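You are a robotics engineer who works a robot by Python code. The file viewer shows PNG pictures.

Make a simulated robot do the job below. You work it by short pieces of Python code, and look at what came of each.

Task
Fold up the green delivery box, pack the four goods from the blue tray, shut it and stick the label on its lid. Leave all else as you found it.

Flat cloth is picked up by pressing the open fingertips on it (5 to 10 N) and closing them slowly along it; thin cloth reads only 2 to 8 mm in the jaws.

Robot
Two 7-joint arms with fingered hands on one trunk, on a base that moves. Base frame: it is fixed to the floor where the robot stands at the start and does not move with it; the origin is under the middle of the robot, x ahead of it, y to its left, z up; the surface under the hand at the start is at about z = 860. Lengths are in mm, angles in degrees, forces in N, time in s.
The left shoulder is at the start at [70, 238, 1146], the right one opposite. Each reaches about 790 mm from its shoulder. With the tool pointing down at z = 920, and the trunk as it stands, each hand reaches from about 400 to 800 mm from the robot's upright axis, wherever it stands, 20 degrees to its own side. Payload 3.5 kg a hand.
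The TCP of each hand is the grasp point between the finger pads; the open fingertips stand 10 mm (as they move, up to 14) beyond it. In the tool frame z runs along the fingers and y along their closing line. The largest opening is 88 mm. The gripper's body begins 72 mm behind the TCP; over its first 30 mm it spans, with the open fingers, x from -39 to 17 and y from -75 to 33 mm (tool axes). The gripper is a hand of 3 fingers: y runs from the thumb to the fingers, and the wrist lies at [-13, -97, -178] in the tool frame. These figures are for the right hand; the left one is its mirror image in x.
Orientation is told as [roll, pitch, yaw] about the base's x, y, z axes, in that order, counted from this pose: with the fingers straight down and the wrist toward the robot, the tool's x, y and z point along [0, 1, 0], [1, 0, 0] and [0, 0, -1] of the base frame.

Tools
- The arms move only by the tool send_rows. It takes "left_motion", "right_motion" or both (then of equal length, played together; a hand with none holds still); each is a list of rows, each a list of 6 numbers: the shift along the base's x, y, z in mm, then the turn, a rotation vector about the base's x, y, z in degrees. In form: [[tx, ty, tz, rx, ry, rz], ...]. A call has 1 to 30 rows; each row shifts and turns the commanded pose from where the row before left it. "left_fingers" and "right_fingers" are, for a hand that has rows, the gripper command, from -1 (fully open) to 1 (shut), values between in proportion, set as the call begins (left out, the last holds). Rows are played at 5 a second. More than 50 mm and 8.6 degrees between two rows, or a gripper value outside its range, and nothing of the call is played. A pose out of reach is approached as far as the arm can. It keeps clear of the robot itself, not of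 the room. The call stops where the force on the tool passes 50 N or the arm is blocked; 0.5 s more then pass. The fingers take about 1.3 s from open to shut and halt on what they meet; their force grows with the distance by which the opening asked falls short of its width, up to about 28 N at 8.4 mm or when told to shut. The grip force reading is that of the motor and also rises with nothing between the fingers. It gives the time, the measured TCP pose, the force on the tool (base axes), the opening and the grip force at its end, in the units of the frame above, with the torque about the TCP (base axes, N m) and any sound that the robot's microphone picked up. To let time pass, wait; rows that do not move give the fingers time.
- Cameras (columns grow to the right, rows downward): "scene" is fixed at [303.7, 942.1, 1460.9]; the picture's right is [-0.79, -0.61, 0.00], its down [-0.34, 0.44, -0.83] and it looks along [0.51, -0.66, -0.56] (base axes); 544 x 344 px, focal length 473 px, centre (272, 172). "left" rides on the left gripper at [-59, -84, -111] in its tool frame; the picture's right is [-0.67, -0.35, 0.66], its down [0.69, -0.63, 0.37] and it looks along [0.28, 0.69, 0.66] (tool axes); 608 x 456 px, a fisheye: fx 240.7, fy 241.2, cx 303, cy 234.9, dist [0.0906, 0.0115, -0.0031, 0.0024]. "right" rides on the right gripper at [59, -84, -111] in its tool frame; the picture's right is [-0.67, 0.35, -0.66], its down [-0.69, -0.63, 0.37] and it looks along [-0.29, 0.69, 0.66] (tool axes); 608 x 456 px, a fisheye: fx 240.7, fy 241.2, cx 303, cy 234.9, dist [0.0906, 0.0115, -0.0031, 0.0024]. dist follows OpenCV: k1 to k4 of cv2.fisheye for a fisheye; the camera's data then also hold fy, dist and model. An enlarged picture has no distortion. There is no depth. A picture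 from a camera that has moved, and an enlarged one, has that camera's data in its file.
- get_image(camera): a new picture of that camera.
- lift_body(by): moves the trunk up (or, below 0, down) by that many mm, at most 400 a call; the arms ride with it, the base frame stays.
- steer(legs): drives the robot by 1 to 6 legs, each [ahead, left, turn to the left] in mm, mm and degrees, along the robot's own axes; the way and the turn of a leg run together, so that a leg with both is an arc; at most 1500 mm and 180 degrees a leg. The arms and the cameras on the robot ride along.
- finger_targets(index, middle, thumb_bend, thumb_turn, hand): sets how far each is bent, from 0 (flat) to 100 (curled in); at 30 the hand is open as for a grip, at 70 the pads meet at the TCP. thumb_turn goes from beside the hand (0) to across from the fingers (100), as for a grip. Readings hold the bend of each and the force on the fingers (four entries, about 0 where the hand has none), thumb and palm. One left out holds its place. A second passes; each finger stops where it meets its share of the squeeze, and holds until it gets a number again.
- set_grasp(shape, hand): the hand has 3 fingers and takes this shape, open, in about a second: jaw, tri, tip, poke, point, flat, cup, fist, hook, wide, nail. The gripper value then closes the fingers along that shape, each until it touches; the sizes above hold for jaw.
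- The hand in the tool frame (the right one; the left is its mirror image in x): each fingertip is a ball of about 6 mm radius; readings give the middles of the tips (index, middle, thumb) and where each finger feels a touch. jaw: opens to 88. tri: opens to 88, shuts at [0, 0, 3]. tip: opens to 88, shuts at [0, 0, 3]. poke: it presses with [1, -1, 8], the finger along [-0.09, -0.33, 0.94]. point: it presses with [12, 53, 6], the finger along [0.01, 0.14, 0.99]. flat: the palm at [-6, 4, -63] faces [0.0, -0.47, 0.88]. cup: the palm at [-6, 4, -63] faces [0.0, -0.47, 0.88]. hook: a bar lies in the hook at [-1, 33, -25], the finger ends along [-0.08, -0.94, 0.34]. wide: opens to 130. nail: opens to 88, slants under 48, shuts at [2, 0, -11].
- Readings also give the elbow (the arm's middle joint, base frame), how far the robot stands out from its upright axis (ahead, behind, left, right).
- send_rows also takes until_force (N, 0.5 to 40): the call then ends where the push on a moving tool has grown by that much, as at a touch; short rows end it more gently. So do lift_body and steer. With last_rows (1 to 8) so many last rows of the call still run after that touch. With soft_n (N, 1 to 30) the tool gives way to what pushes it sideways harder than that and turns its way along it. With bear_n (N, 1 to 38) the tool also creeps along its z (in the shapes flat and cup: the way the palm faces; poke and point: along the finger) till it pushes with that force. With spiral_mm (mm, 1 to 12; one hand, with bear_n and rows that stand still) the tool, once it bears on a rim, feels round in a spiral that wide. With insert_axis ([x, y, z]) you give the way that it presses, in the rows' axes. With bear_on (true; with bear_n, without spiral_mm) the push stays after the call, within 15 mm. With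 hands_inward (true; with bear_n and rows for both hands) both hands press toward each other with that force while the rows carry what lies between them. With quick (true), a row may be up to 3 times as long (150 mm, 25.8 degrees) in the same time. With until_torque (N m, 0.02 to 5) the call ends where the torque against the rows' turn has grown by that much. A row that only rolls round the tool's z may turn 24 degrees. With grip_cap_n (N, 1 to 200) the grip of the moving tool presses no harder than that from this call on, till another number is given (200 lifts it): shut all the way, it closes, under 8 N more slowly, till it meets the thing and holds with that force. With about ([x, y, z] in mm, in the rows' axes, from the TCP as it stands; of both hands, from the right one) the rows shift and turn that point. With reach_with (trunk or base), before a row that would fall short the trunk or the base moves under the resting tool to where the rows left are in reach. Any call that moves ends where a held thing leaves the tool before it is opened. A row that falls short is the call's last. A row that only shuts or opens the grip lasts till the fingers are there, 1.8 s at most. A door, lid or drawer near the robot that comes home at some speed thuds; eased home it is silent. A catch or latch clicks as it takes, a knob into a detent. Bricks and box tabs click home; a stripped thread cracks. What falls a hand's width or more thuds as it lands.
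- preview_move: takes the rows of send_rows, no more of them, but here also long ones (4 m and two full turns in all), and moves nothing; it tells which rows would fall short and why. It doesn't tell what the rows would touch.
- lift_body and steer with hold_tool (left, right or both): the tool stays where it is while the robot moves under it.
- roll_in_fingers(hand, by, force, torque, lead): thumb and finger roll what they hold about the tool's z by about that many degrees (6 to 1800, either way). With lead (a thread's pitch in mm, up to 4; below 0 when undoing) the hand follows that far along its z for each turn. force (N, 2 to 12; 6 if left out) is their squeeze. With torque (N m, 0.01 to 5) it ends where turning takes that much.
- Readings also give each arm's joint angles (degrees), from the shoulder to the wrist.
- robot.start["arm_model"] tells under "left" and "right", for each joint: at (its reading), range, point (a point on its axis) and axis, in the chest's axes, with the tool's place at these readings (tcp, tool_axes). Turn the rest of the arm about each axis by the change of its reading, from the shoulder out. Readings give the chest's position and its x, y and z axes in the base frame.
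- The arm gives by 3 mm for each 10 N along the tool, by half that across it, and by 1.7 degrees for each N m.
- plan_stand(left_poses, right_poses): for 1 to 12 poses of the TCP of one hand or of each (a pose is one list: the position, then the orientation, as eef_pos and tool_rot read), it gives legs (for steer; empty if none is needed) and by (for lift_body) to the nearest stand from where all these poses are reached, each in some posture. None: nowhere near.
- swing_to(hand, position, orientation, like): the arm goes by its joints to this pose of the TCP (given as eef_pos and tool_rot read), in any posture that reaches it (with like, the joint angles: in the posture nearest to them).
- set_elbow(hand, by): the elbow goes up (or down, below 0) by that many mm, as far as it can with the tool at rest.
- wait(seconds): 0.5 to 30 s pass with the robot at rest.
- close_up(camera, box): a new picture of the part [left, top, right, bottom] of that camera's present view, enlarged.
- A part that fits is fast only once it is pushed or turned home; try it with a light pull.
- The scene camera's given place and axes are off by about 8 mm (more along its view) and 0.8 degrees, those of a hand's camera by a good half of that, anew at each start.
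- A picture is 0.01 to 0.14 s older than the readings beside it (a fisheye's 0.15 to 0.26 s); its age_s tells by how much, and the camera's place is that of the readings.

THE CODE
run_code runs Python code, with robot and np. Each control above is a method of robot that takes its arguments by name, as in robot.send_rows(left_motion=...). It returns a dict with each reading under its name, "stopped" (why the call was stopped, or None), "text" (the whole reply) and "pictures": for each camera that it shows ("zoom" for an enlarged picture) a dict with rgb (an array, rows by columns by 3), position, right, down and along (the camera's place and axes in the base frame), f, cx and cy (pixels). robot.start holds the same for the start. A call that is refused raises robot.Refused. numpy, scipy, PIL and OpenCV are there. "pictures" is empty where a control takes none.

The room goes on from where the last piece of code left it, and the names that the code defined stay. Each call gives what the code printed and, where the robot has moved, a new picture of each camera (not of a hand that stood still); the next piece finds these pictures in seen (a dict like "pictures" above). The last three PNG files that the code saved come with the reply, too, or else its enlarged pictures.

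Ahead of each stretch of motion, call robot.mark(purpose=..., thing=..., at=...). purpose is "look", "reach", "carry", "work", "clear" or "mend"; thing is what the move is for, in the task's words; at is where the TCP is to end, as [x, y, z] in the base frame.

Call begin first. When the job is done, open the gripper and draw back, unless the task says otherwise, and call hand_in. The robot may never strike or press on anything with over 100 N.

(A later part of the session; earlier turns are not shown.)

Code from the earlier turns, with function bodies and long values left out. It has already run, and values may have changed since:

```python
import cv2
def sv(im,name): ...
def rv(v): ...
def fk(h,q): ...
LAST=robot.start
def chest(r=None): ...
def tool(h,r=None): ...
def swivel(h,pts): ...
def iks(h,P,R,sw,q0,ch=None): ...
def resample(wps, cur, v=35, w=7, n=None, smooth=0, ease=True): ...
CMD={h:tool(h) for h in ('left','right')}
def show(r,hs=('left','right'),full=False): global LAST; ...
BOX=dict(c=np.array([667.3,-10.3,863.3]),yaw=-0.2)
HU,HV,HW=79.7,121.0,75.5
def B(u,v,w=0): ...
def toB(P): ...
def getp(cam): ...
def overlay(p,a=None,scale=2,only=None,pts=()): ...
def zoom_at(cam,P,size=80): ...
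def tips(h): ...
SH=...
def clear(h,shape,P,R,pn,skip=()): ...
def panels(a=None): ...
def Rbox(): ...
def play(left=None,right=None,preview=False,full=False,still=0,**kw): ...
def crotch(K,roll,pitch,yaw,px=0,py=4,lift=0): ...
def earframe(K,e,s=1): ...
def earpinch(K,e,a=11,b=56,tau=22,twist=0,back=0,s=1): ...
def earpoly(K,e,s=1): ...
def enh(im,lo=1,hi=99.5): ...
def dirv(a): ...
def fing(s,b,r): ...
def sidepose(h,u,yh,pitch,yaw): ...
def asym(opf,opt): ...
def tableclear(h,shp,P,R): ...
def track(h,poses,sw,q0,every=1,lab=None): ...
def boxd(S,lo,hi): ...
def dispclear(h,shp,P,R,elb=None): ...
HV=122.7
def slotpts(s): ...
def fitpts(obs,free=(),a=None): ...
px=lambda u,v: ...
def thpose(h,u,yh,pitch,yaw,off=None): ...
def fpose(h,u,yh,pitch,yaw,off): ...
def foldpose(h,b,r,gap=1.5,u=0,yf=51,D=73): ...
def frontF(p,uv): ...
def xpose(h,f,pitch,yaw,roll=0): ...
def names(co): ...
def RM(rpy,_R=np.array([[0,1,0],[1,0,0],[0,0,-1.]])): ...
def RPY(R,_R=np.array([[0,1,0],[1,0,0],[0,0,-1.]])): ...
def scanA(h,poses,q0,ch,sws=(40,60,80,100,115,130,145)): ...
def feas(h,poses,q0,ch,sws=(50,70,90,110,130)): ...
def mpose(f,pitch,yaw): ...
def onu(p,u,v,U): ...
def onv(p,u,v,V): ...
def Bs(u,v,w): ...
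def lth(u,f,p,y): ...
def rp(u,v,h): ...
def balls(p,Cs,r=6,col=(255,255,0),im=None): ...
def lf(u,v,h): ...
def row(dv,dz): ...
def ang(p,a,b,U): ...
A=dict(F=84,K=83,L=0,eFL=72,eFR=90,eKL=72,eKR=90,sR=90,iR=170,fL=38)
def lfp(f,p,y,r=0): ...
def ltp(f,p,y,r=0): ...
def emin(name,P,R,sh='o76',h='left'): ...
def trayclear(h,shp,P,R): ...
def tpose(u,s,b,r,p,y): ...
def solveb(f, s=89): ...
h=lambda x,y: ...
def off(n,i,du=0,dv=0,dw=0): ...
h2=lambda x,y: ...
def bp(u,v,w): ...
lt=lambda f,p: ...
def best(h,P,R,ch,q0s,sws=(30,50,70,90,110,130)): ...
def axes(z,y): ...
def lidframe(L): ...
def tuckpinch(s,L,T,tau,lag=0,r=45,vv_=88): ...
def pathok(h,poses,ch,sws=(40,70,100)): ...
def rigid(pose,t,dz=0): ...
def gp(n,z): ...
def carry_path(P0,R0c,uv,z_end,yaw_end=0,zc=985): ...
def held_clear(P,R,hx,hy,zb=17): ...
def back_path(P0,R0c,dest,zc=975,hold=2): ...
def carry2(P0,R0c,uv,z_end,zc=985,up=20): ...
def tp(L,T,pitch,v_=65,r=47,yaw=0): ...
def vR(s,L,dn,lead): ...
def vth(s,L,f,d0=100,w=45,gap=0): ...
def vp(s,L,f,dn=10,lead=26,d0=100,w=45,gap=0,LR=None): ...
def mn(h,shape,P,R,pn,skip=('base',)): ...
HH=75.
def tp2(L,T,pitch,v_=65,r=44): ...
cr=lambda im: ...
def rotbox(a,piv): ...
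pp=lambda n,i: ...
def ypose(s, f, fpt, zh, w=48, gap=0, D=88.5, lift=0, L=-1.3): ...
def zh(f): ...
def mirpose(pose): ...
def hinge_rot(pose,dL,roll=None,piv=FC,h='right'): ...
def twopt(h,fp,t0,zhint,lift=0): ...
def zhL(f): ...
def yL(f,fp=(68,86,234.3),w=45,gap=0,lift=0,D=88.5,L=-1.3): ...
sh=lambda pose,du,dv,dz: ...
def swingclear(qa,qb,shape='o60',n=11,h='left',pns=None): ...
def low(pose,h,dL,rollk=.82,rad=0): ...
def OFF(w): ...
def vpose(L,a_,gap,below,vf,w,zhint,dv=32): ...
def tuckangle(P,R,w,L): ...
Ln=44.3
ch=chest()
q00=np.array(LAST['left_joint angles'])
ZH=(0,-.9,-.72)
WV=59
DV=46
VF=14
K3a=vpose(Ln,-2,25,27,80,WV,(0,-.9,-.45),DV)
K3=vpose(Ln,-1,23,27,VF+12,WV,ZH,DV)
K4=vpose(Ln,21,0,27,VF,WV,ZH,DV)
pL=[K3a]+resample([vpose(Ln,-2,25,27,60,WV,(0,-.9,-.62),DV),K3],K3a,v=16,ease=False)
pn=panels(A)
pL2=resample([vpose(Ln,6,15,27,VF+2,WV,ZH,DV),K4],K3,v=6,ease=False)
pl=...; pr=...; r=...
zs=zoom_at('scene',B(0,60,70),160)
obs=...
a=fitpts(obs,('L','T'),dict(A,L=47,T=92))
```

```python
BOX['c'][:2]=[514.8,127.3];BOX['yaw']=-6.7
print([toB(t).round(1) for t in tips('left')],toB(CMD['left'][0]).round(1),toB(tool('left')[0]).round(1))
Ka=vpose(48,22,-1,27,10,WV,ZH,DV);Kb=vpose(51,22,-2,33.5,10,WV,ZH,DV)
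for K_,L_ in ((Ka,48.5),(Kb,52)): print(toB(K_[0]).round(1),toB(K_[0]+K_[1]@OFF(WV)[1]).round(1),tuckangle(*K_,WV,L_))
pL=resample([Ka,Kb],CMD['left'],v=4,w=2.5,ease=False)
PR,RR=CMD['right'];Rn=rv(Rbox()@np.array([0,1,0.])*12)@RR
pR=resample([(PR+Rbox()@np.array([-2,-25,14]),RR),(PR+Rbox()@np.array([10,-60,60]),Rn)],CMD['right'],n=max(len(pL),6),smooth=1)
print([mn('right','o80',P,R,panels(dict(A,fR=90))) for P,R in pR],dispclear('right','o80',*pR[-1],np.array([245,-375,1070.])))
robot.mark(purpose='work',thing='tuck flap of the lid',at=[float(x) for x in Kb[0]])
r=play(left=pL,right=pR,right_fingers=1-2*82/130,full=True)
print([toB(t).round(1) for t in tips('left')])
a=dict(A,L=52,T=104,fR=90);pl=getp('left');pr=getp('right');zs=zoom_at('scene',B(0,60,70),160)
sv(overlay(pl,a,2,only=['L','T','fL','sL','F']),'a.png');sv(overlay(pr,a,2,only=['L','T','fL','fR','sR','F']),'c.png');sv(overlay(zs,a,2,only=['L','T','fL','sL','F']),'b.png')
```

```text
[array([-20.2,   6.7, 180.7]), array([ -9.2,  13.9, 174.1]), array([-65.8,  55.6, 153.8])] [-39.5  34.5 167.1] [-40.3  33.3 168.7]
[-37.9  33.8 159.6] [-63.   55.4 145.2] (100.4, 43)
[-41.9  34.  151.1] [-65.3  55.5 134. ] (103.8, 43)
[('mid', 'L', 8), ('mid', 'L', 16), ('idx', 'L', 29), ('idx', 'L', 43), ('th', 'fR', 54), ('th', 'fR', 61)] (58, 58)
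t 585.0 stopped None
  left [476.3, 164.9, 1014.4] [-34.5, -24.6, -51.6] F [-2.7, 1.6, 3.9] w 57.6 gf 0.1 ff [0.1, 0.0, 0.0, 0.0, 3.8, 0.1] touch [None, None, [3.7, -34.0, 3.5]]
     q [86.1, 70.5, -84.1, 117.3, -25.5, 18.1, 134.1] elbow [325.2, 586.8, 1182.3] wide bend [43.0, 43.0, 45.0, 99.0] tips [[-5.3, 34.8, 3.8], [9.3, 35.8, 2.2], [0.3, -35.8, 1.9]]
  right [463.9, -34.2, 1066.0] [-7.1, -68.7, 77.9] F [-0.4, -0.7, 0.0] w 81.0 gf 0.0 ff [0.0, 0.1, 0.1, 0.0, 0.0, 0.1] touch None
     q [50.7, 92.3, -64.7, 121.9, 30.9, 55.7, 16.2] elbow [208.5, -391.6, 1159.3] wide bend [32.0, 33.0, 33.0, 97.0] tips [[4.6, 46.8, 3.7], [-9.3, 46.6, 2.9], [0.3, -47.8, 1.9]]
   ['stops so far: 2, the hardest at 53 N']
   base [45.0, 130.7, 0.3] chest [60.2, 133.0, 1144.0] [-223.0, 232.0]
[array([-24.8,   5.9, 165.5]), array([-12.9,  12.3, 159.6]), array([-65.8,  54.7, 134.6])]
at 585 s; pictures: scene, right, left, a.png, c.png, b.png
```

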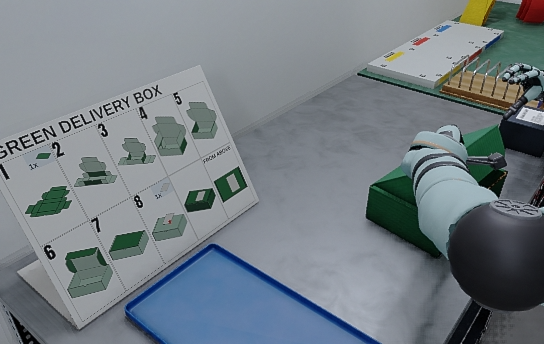

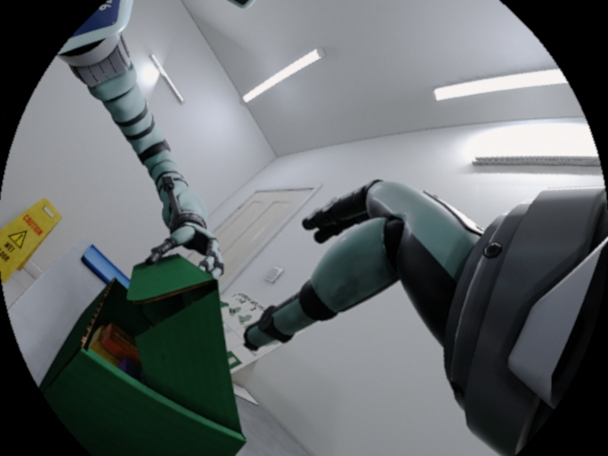

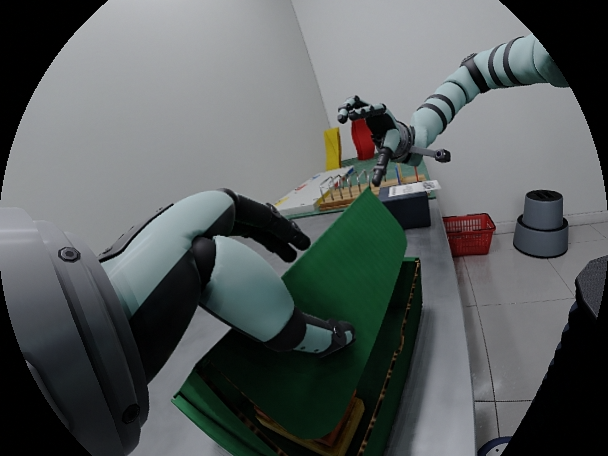

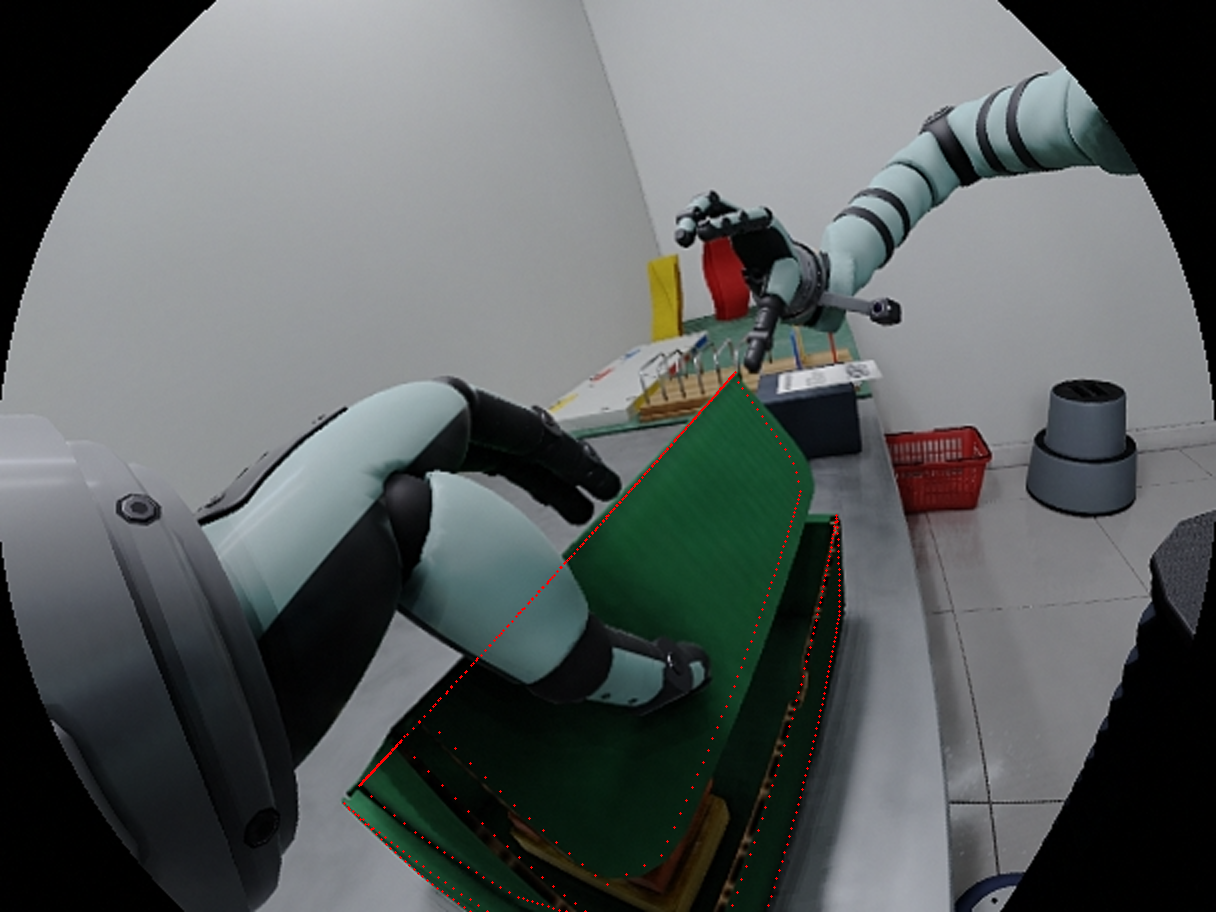

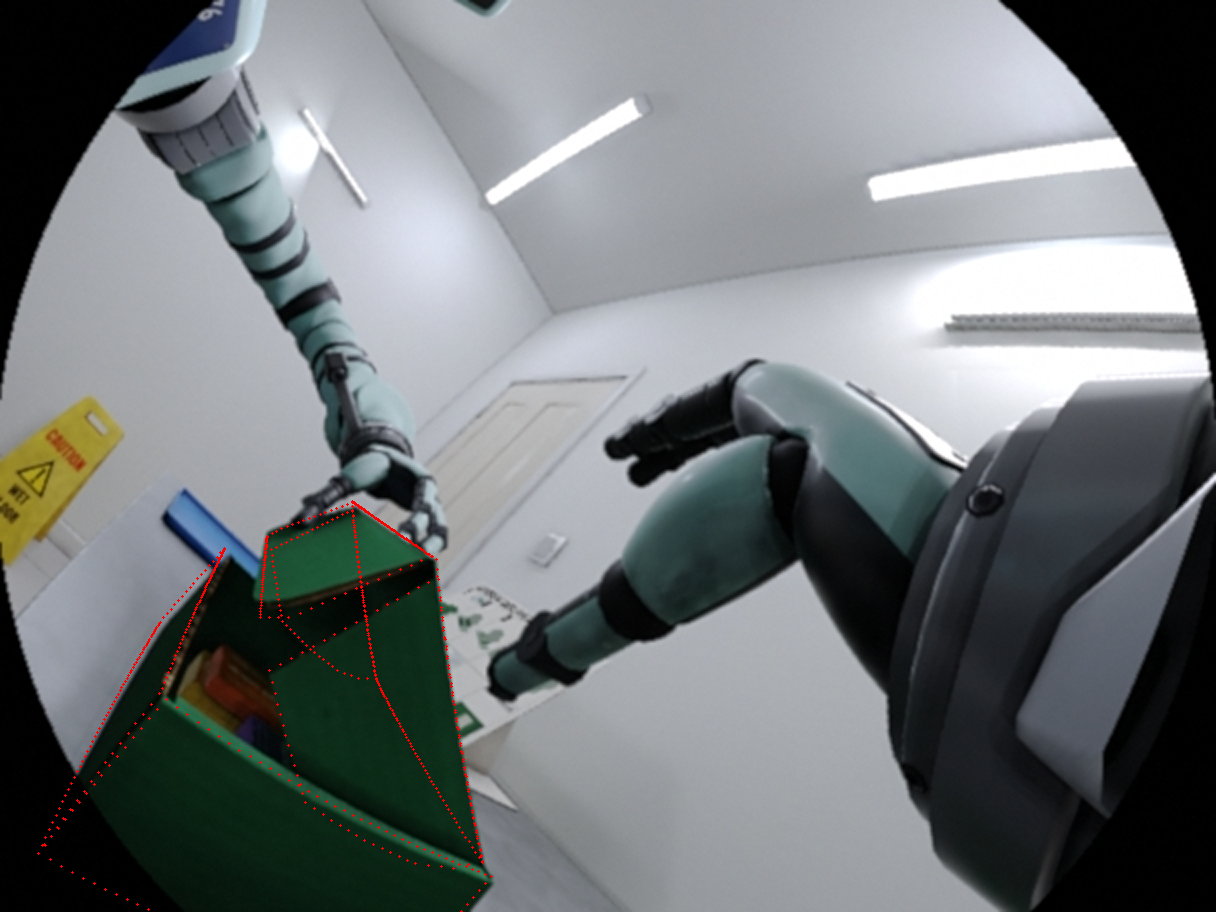

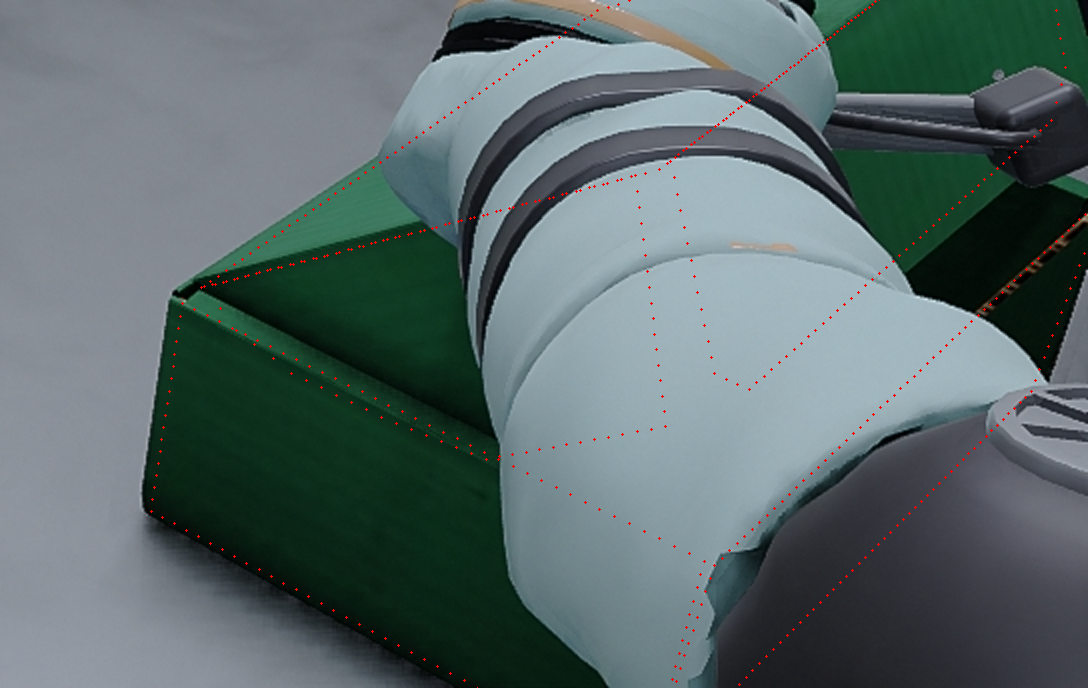

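```python
obs=[(pl,bp(80,124.3,76),h2(343,799)),(pl,bp(-82.5,-122.7,75),h2(840,520)),(pl,pp('L',3),h2(738,376)),(pl,pp('T',4),h2(813,497)),
(pr,bp(-82.5,122.7,75),h2(229,557)),(pr,bp(-82.5,-122.7,75),h2(168,690)),(pr,pp('L',2),h2(356,508)),(pr,pp('L',3),h2(436,560)),(pr,pp('T',3),h2(270,533)),(pr,pp('T',4),h2(256,594)),(pr,pp('fR',5),h2(272,675)),(pr,bp(80,-124.3,76),h2(492,882)),(zs,bp(80,124.3,76),h2(170,298)),(zs,bp(80,124.3,-2.5),h2(143,512))]
a=fitpts(obs,('L','T'),dict(A,L=53,T=100,fR=90));A.update(a)
print([toB(t).round(1) for t in tips('left')],toB(panels(A)['T'][3]).round(1),toB(panels(A)['L'][2]).round(1))
sv(overlay(pl,A,2,only=['L','T','fL','sL','F']),'a.png');z=zoom_at('right',B(-60,-40,110),120);sv(overlay(z,A,2,only=['T','F']),'b.png')
for T_ in (98,100,102,104,106):
    R_=np.sqrt(154**2+69**2+2*154*69*np.cos(np.radians(T_)));print(T_,round(R_,1),'L at entry',round(90-np.degrees(np.arcsin(69*np.sin(np.radians(T_))/R_)),1))
```

```text
pose [516.67, 126.94, -7.59, 51.98, 97.38] res [-2.4, -0.2, -1.7, -1.9, -1.7, -2.1, -0.6, -5.8, -0.7, -2.7, -4.7, 1.2, -0.7, -1.9, -0.2, -0.7, -1.6, -2.1, -1.3, 2.0, -1.1, -2.8, 1.4, -1.3, -0.0, -1.4, -2.6, -0.4]
[array([-26.8,   5.6, 165.5]), array([-15. ,  12.2, 159.6]), array([-68.5,  53.8, 134.6])] [-76.   93.  112.1] [-40.4 112.5 171.2]
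98 159.7 L at entry 64.7
100 157.4 L at entry 64.4
102 155.1 L at entry 64.2
104 152.8 L at entry 64.0
106 150.4 L at entry 63.8
at 585 s; pictures: a.png, b.png
```

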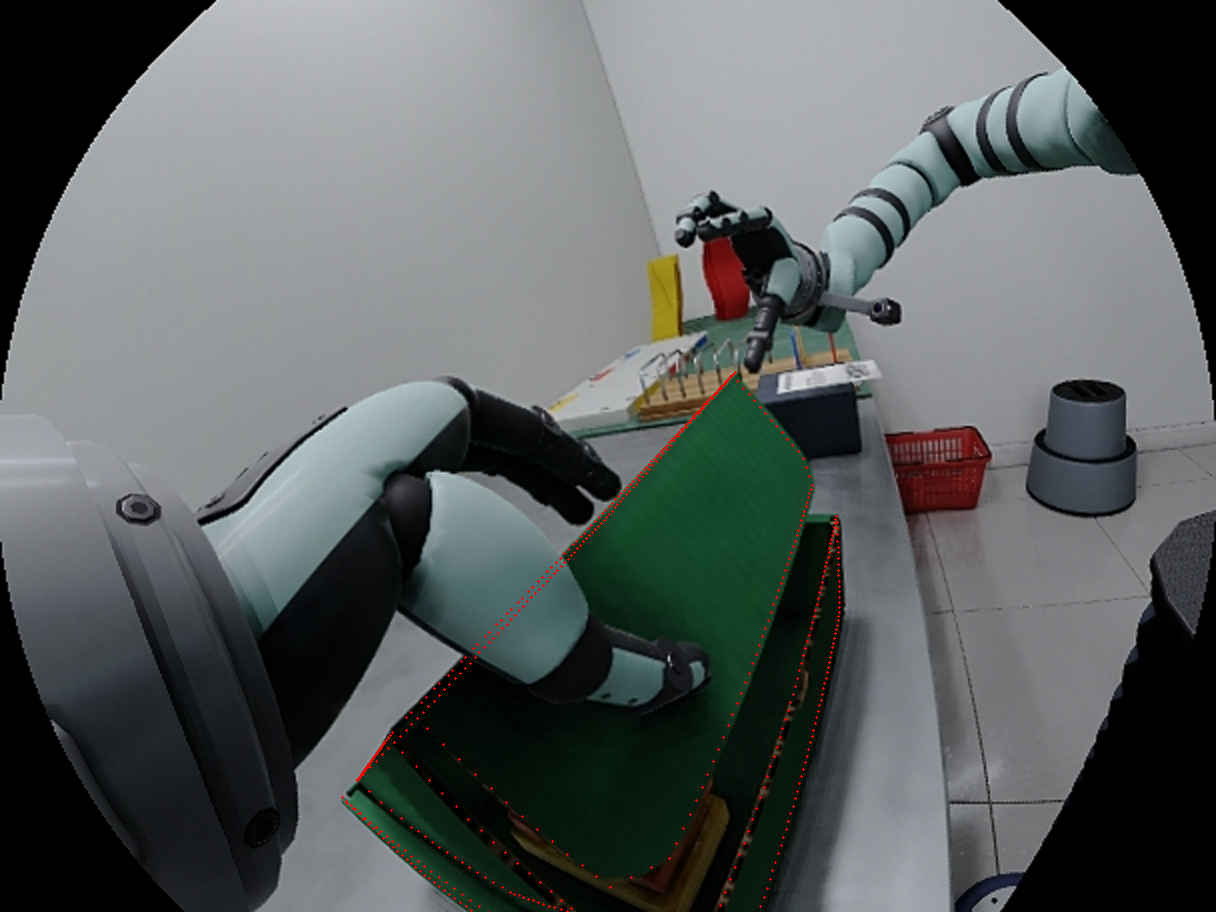

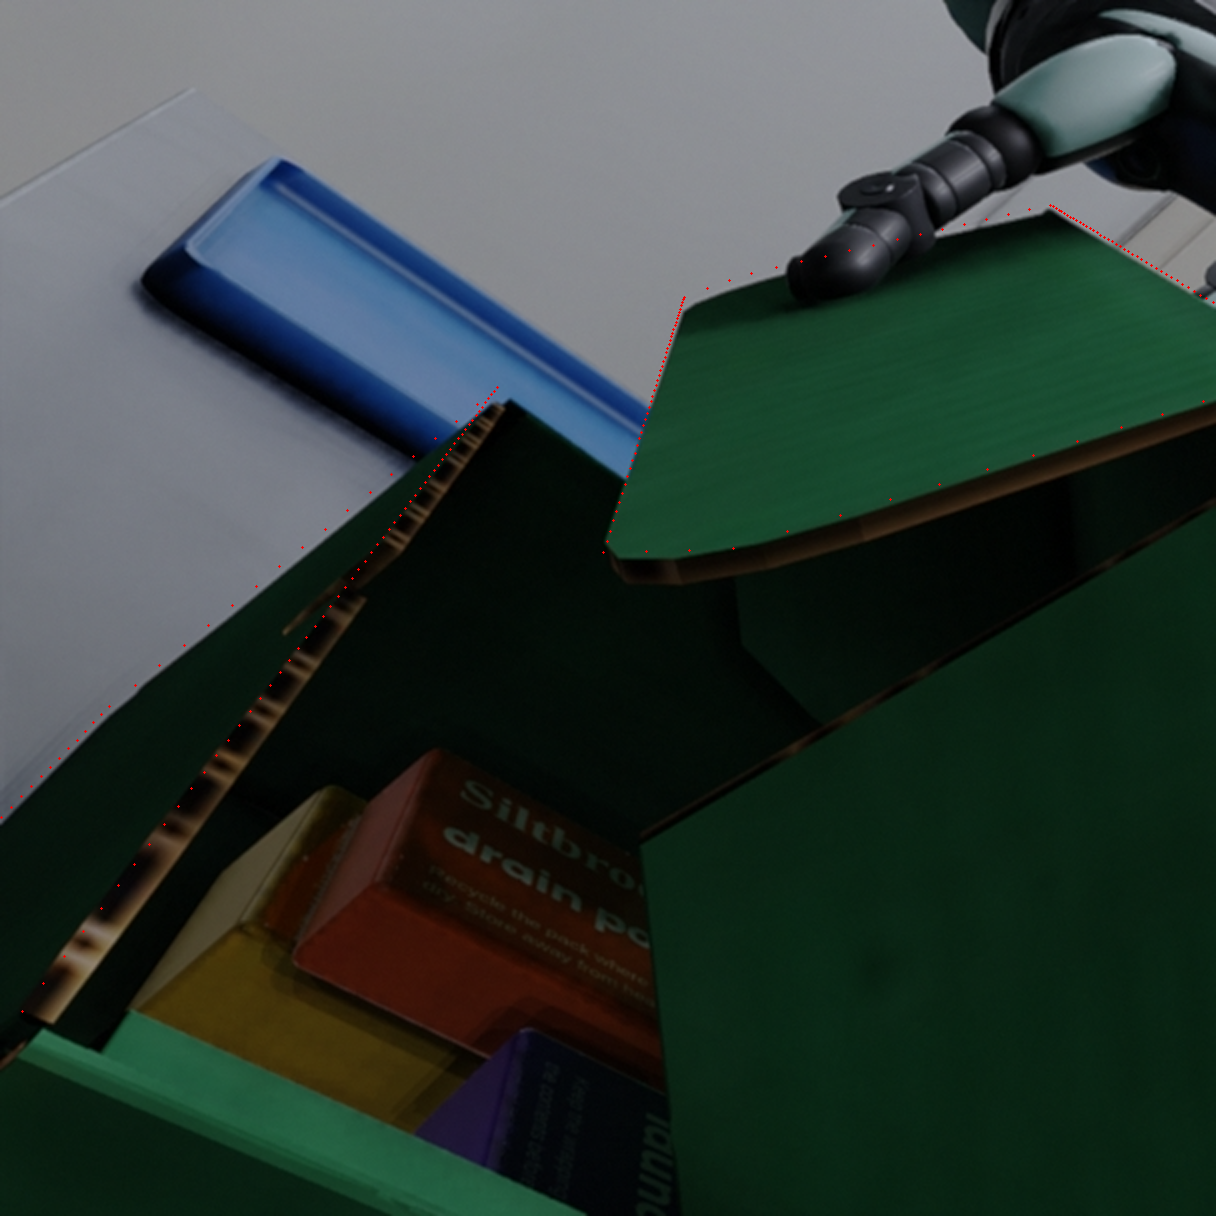

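```python
import inspect
print(A,BOX)
show(LAST) if False else None
```

```text
{'F': 88, 'K': 89.6, 'L': np.float64(51.9766260783864), 'eFL': 90, 'eFR': 90, 'eKL': 90, 'eKR': 90, 'sR': 90, 'iR': 180, 'fL': 90, 'sL': 90, 'iL': 180, 'T': np.float64(97.37864080415837), 'fR': 90} {'c': array([516.7, 126.9, 863.3]), 'yaw': np.float64(-7.594940092486585)}
at 585 s; pictures: none, as the robot has not moved
```

```python
ps=getp('scene');pl=getp('left');pr=getp('right')
z=zoom_at('right',B(-60,-40,110),160)
sv(overlay(z,A,1),'a.png')
zs=zoom_at('scene',B(0,0,100),200)
sv(overlay(zs,A,1),'b.png')
sv(overlay(pl,A,2),'c.png')
print(z['rgb'].shape,zs['rgb'].shape)
r=robot.wait(seconds=0.5) if False else None
print(toB(tips('left')).round(1))
```

```text
(608, 608, 3) (344, 544, 3)
[[-23.8   7.1 142.9]
 [-16.6  15.2 180. ]
 [-60.8  62.4 134.6]]
at 585 s; pictures: a.png, b.png, c.png
```

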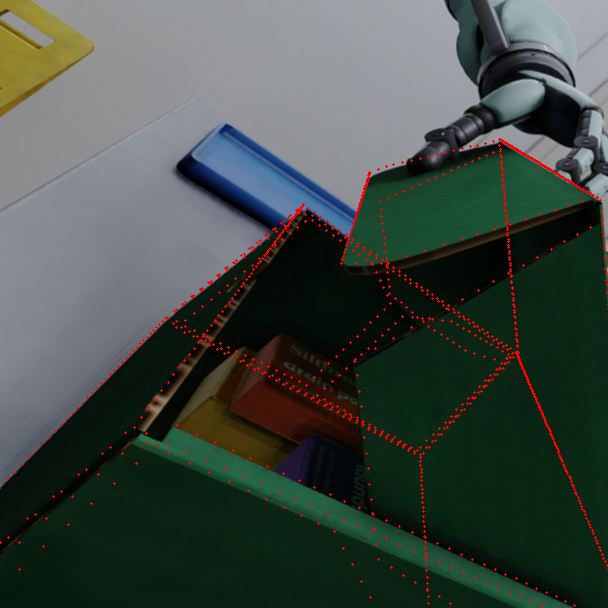

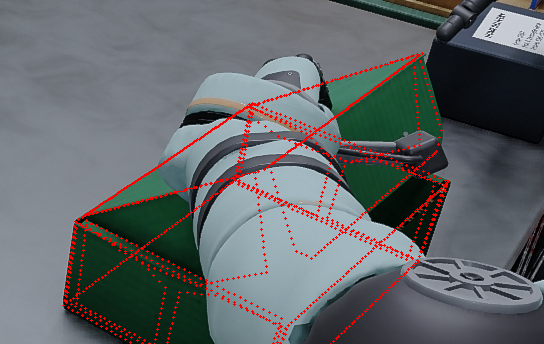

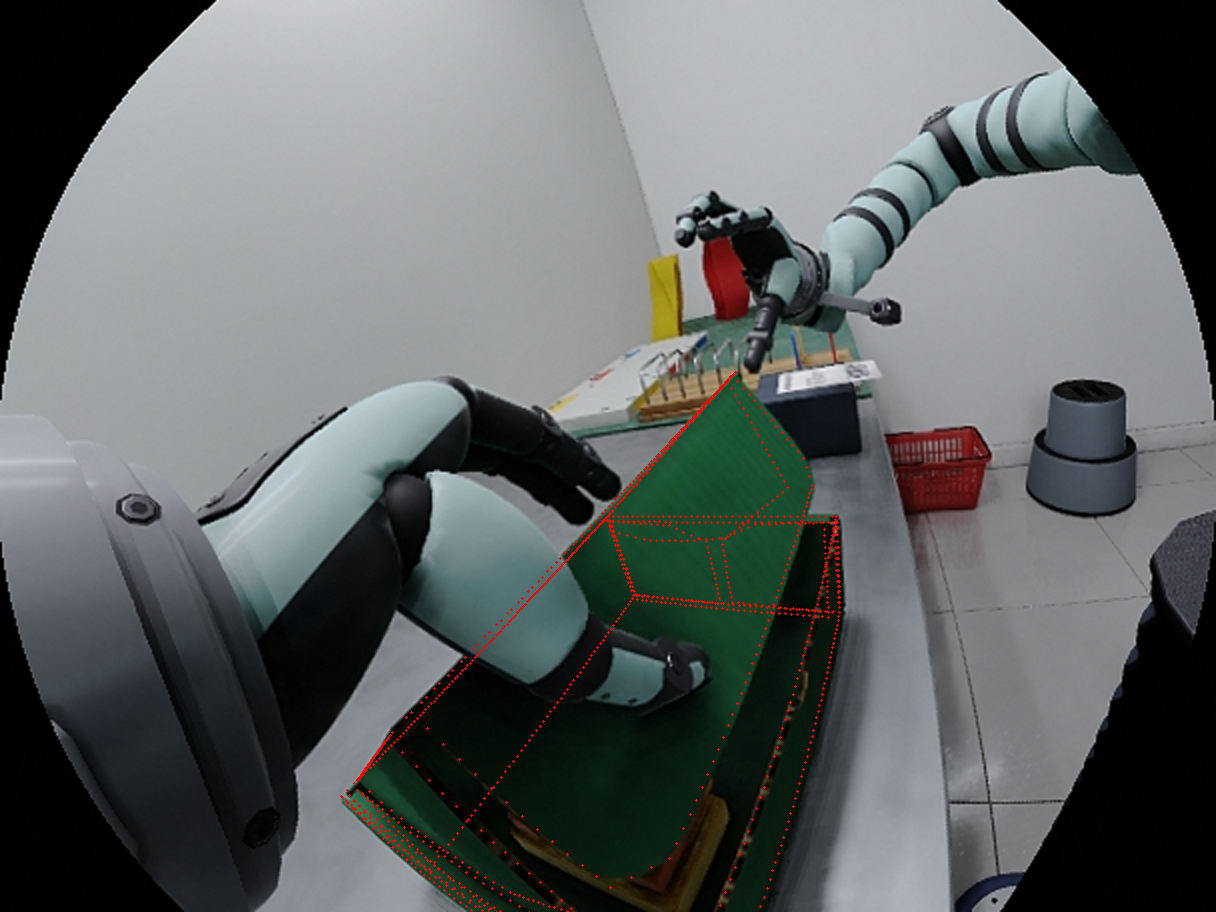

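```python
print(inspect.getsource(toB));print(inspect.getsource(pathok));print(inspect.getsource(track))
print(LAST['left_fingertips'],LAST['left_ft_force'],LAST['left_finger forces'])
tp=[toB(x) for x in tips('left')];print(np.round(tp,1))
print(np.round(CMD['left'][0]-tool('left')[0],1))
Fc,Tt=OFF(58)
piv=Fc*[-1,1,1]
def rep(P,R,L):
    o,d,n=lidframe(L);cr=o+154*d
    out=[]
    for t in LAST['left_fingertips']:
        b=toB(P+R@np.array(t));e=b-cr;out.append((np.round(b,1).tolist(),round(e@d,1),round(e@n,1)))
    return out
print(rep(*tool('left'),52))
for dL,ro in ((8,15),(18,25)):
    P,R=hinge_rot(CMD['left'],dL,ro,piv,'left');print(P.round(1),RPY(R));L=52+dL-1
    print(rep(P,R,L),tuckangle(P,R,58,L))
    a=dict(A,L=L,T=105);print(clear('left','wide',P,R,panels(a),skip=('base',)))
```

```text
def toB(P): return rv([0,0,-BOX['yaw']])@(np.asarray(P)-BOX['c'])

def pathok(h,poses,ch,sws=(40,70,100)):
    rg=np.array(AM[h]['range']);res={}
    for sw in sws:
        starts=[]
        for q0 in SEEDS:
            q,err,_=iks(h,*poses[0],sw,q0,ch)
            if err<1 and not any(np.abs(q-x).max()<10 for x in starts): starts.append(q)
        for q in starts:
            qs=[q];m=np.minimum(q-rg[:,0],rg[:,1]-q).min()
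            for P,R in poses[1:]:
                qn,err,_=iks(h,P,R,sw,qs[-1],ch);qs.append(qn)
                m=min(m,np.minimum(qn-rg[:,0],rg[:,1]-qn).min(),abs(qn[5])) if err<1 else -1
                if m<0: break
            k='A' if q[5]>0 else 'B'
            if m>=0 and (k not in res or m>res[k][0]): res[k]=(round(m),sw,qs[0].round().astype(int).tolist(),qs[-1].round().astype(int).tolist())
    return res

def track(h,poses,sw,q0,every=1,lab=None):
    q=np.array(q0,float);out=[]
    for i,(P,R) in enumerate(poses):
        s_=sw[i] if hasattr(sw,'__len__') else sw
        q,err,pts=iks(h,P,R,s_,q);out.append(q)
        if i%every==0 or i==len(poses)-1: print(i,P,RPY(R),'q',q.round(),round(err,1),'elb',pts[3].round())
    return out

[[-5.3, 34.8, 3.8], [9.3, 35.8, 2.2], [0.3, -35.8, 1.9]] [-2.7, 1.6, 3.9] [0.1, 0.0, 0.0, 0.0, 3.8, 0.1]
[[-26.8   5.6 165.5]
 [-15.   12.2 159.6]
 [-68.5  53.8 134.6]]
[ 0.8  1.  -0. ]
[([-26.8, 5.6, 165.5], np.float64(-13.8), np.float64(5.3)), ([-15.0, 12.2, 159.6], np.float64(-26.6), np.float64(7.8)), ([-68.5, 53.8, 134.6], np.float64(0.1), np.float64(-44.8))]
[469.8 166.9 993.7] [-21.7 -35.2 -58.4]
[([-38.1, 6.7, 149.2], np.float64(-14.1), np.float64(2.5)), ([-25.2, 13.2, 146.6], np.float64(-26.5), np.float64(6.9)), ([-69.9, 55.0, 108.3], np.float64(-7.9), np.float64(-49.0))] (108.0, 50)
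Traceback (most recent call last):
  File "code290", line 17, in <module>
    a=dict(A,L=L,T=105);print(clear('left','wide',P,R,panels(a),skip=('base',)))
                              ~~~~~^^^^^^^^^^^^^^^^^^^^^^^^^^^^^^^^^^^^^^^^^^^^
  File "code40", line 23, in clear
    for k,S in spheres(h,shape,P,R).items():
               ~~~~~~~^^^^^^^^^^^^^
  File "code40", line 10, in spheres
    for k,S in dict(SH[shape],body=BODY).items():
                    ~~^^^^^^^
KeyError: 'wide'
at 585 s; pictures: none, as the robot has not moved
```

```python
print(SH.keys())
from scipy.optimize import brentq
def lidstate(P,R,tps=None):
    tps=tps or LAST['left_fingertips'];b=[toB(P+R@np.array(t)) for t in tps]
    def g(L):
        o,d,n=lidframe(L);return min((x-o)@n for x in b[:2])-7.5
    L=brentq(g,30,120);o,d,n=lidframe(L);cr=o+154*d;e=(b[2]-cr)[[0,2]];r_=np.linalg.norm(e)
    T=np.degrees(np.arctan2(-e[0],e[1]))%360+np.degrees(np.arcsin(7.6/r_))-L
    ed=cr+69*np.array([-np.sin(np.radians(L+T)),0,np.cos(np.radians(L+T))])
    return dict(L=round(L,1),T=round(T,1),r=round(r_),edge=ed[[0,2]].round(1).tolist(),th=b[2].round(1).tolist(),a=[round(-(x-cr)@d,1) for x in b[:2]])
print(lidstate(*CMD['left']))
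for dL,ro in ((4,9),(6,12),(8,14),(14,21),(16,23)):
    P,R=hinge_rot(CMD['left'],dL,ro,piv,'left');s=lidstate(P,R);print(dL,ro,P.round(1),RPY(R),s)
    a=dict(A,L=s['L'],T=s['T']);print('    ',clear('left','jaw',P,R,panels(a),skip=('base',)))
ws=[hinge_rot(CMD['left'],dL,ro,piv,'left') for dL,ro in ((0,0),(3,7),(6,12),(10,16.5),(14,21),(16,23))]
print(LAST['left_joint angles'],LAST['left_elbow'])
play(left=ws[1:],preview=True)
```

```text
dict_keys(['flat', 'jaw', 'spread', 'jaw60', 'o0', 'o10', 'o20', 'o30', 'o40', 'o50', 'o60', 'o70', 'o80', 'o88', 'o100', 'o110', 'o130', 'asym', 'o42', 'o76'])
{'L': 52.7, 'T': np.float64(100.5), 'r': 42, 'edge': [-73.1, 106.6], 'th': [-67.6, 55.0, 134.4], 'a': [np.float64(14.1), np.float64(27.0)]}
4 9 [ 473.4  166.4 1003.6] [-27.2 -31.2 -55.4] {'L': 57.0, 'T': np.float64(105.9), 'r': 44, 'edge': [-68.9, 93.0], 'th': [-68.5, 55.0, 120.1], 'a': [np.float64(14.2), np.float64(26.9)]}
     {'mid': ('L', 12), 'idx': ('L', 10), 'th': ('T', 5), 'body': ('L', 8)}
6 12 [471.5 166.7 998.7] [-24.5 -33.2 -56.8] {'L': 59.0, 'T': np.float64(107.0), 'r': 44, 'edge': [-68.2, 87.3], 'th': [-69.3, 55.0, 114.2], 'a': [np.float64(14.3), np.float64(26.9)]}
     {'mid': ('L', 12), 'idx': ('L', 10), 'th': ('T', 5), 'body': ('L', 8)}
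8 14 [469.5 166.9 994.1] [-22.7 -34.5 -57.8] {'L': 61.0, 'T': np.float64(107.0), 'r': 44, 'edge': [-68.5, 82.1], 'th': [-70.6, 55.0, 108.9], 'a': [np.float64(14.3), np.float64(26.9)]}
     {'mid': ('L', 12), 'idx': ('L', 10), 'th': ('T', 5), 'body': ('L', 8)}
14 21 [464.7 167.6 979.6] [-15.7 -38.8 -62. ] {'L': 67.1, 'T': np.float64(108.1), 'r': 44, 'edge': [-67.2, 66.3], 'th': [-72.6, 55.0, 92.4], 'a': [np.float64(14.3), np.float64(26.9)]}
     {'mid': ('L', 13), 'idx': ('L', 10), 'th': ('F', 1), 'body': ('L', 8)}
16 23 [463.4 167.7 974.8] [-13.6 -40.  -63.3] {'L': 69.1, 'T': np.float64(108.1), 'r': 44, 'edge': [-66.8, 61.1], 'th': [-73.1, 55.0, 87.0], 'a': [np.float64(14.3), np.float64(26.9)]}
     {'mid': ('L', 13), 'idx': ('L', 10), 'th': ('F', -4), 'body': ('L', 8)}
[86.1, 70.5, -84.1, 117.3, -25.5, 18.1, 134.1] [325.2, 586.8, 1182.3]
5 rows: every row is in reach
left fingertips at the last pose, as now bent (base frame): [[471.0, 140.0, 996.0], [484.0, 143.0, 995.0], [451.0, 190.0, 951.0]]
at 585 s; pictures: scene
```

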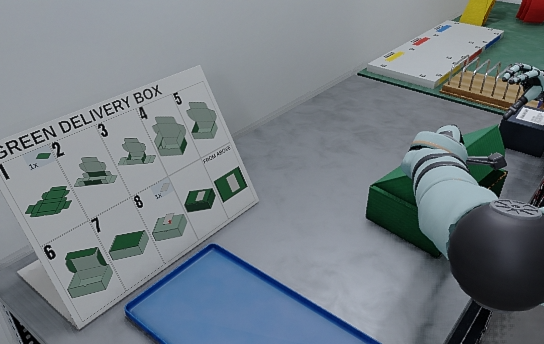

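```python
K0=CMD['left']
ws=[hinge_rot(K0,dL,ro,piv,'left') for dL,ro in ((1.2,2.5),(3,6),(5,10),(7,13))]
robot.mark(purpose='work',thing='lid and its tuck flap of the green delivery box',at=ws[-1][0].round().tolist())
r=play(left=ws,until_force=10,full=True)
print(lidstate(*tool('left')))
s=lidstate(*tool('left'));a=dict(A,L=s['L'],T=s['T'])
z=zoom_at('right',B(-60,-40,100),140);sv(overlay(z,a,1.5),'a.png')
pl=getp('left');sv(overlay(pl,a,2),'b.png')
```

```text
t 586.3 stopped None
  left [469.9, 166.3, 998.1] [-23.5, -33.8, -57.0] F [-2.6, 0.4, 3.5] w 59.3 gf 0.1 ff [0.6, 0.0, 0.0, 0.0, 3.2, 0.1] touch [[-5.8, 32.4, 7.1], None, [5.1, -37.6, 8.6]]
     q [75.2, 70.9, -76.5, 121.6, -28.2, 10.3, 123.3] elbow [313.9, 600.1, 1144.0] wide bend [43.0, 43.0, 43.0, 100.0] tips [[-4.6, 35.9, 3.9], [9.3, 35.8, 2.2], [0.4, -35.8, 2.6]]
   ['stops so far: 2, the hardest at 53 N']
   base [45.0, 130.7, 0.3] chest [60.0, 133.0, 1144.0] [-223.0, 232.0]
{'L': 59.1, 'T': np.float64(106.0), 'r': 45, 'edge': [-69.4, 87.3], 'th': [-70.5, 53.9, 112.8], 'a': [np.float64(13.9), np.float64(25.6)]}
at 586 s; pictures: scene, left, a.png, b.png
```

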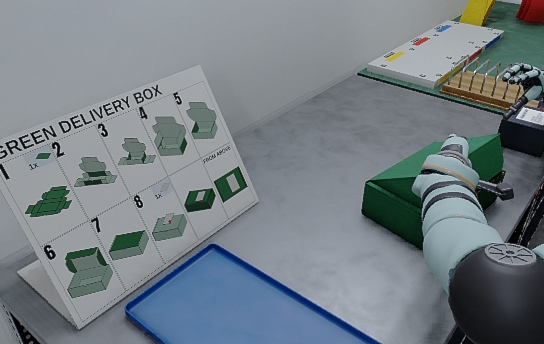

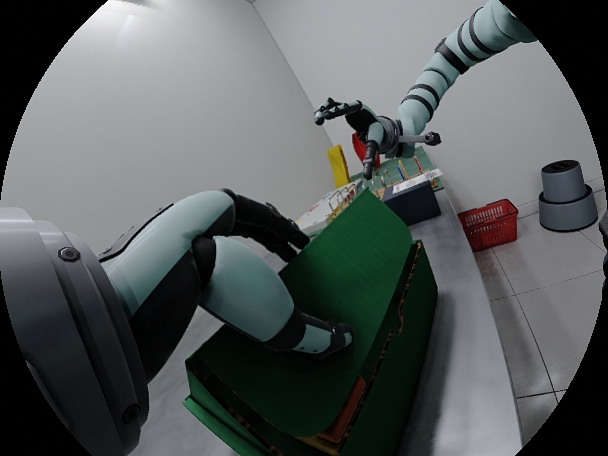

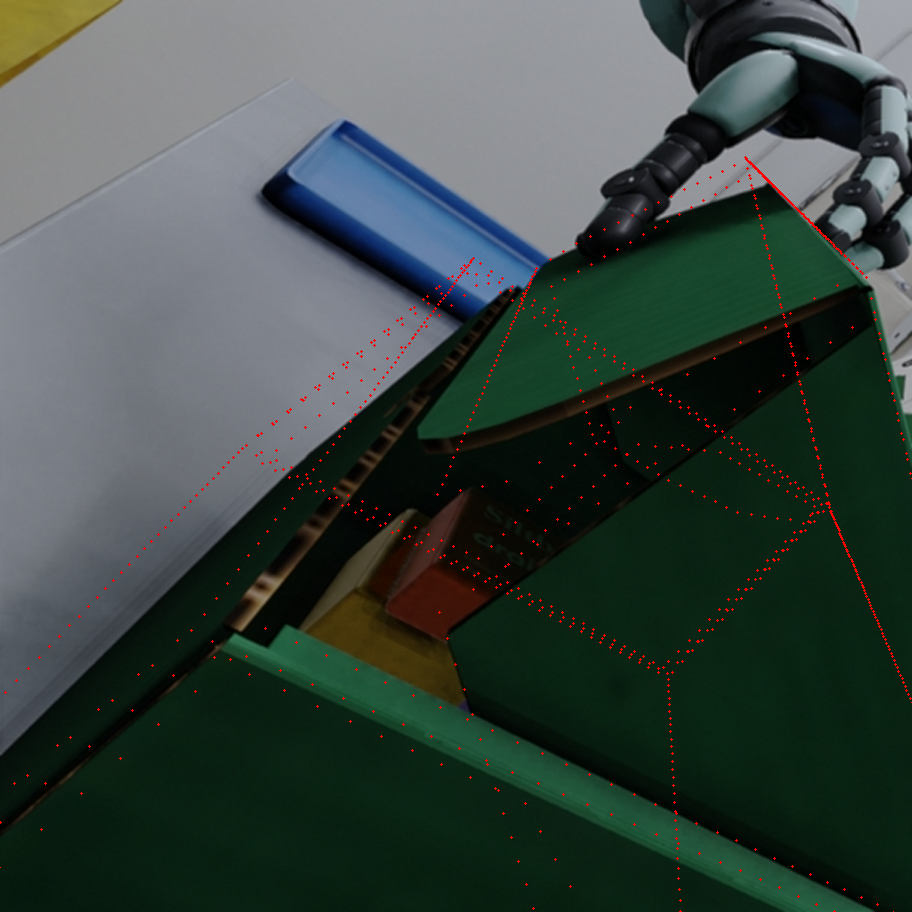

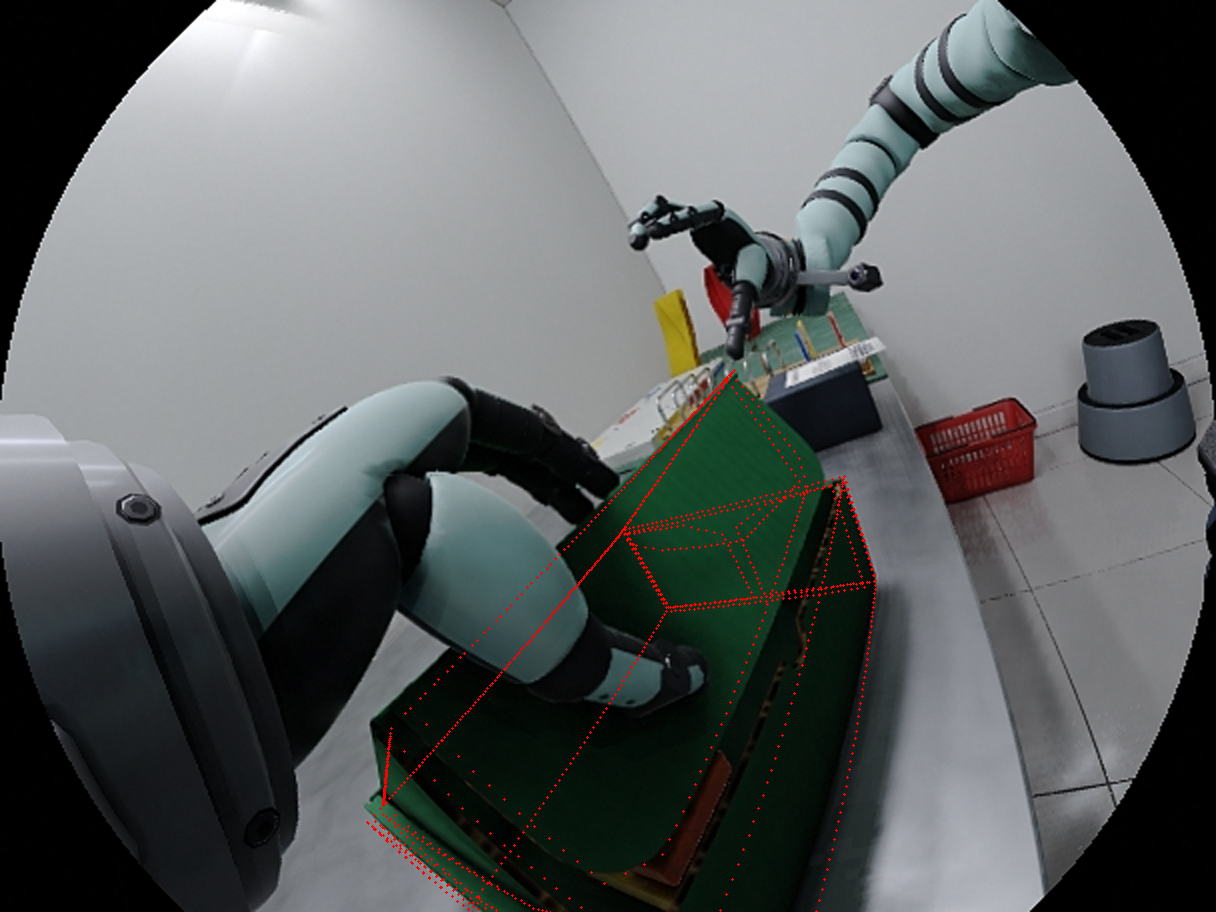

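```python
zs=zoom_at('scene',B(0,0,70),190);sv(overlay(zs,a,2),'a.png')
zl=zoom_at('left',B(-75,0,80),260);sv(overlay(zl,None,1.6),'b.png')
zr=z;sv(enh(overlay(zr,None,1.5)),'c.png')
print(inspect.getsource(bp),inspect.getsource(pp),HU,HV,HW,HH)
```

```text
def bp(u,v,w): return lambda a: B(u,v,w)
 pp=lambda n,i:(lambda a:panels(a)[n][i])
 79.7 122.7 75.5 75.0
at 586 s; pictures: a.png, b.png, c.png
```

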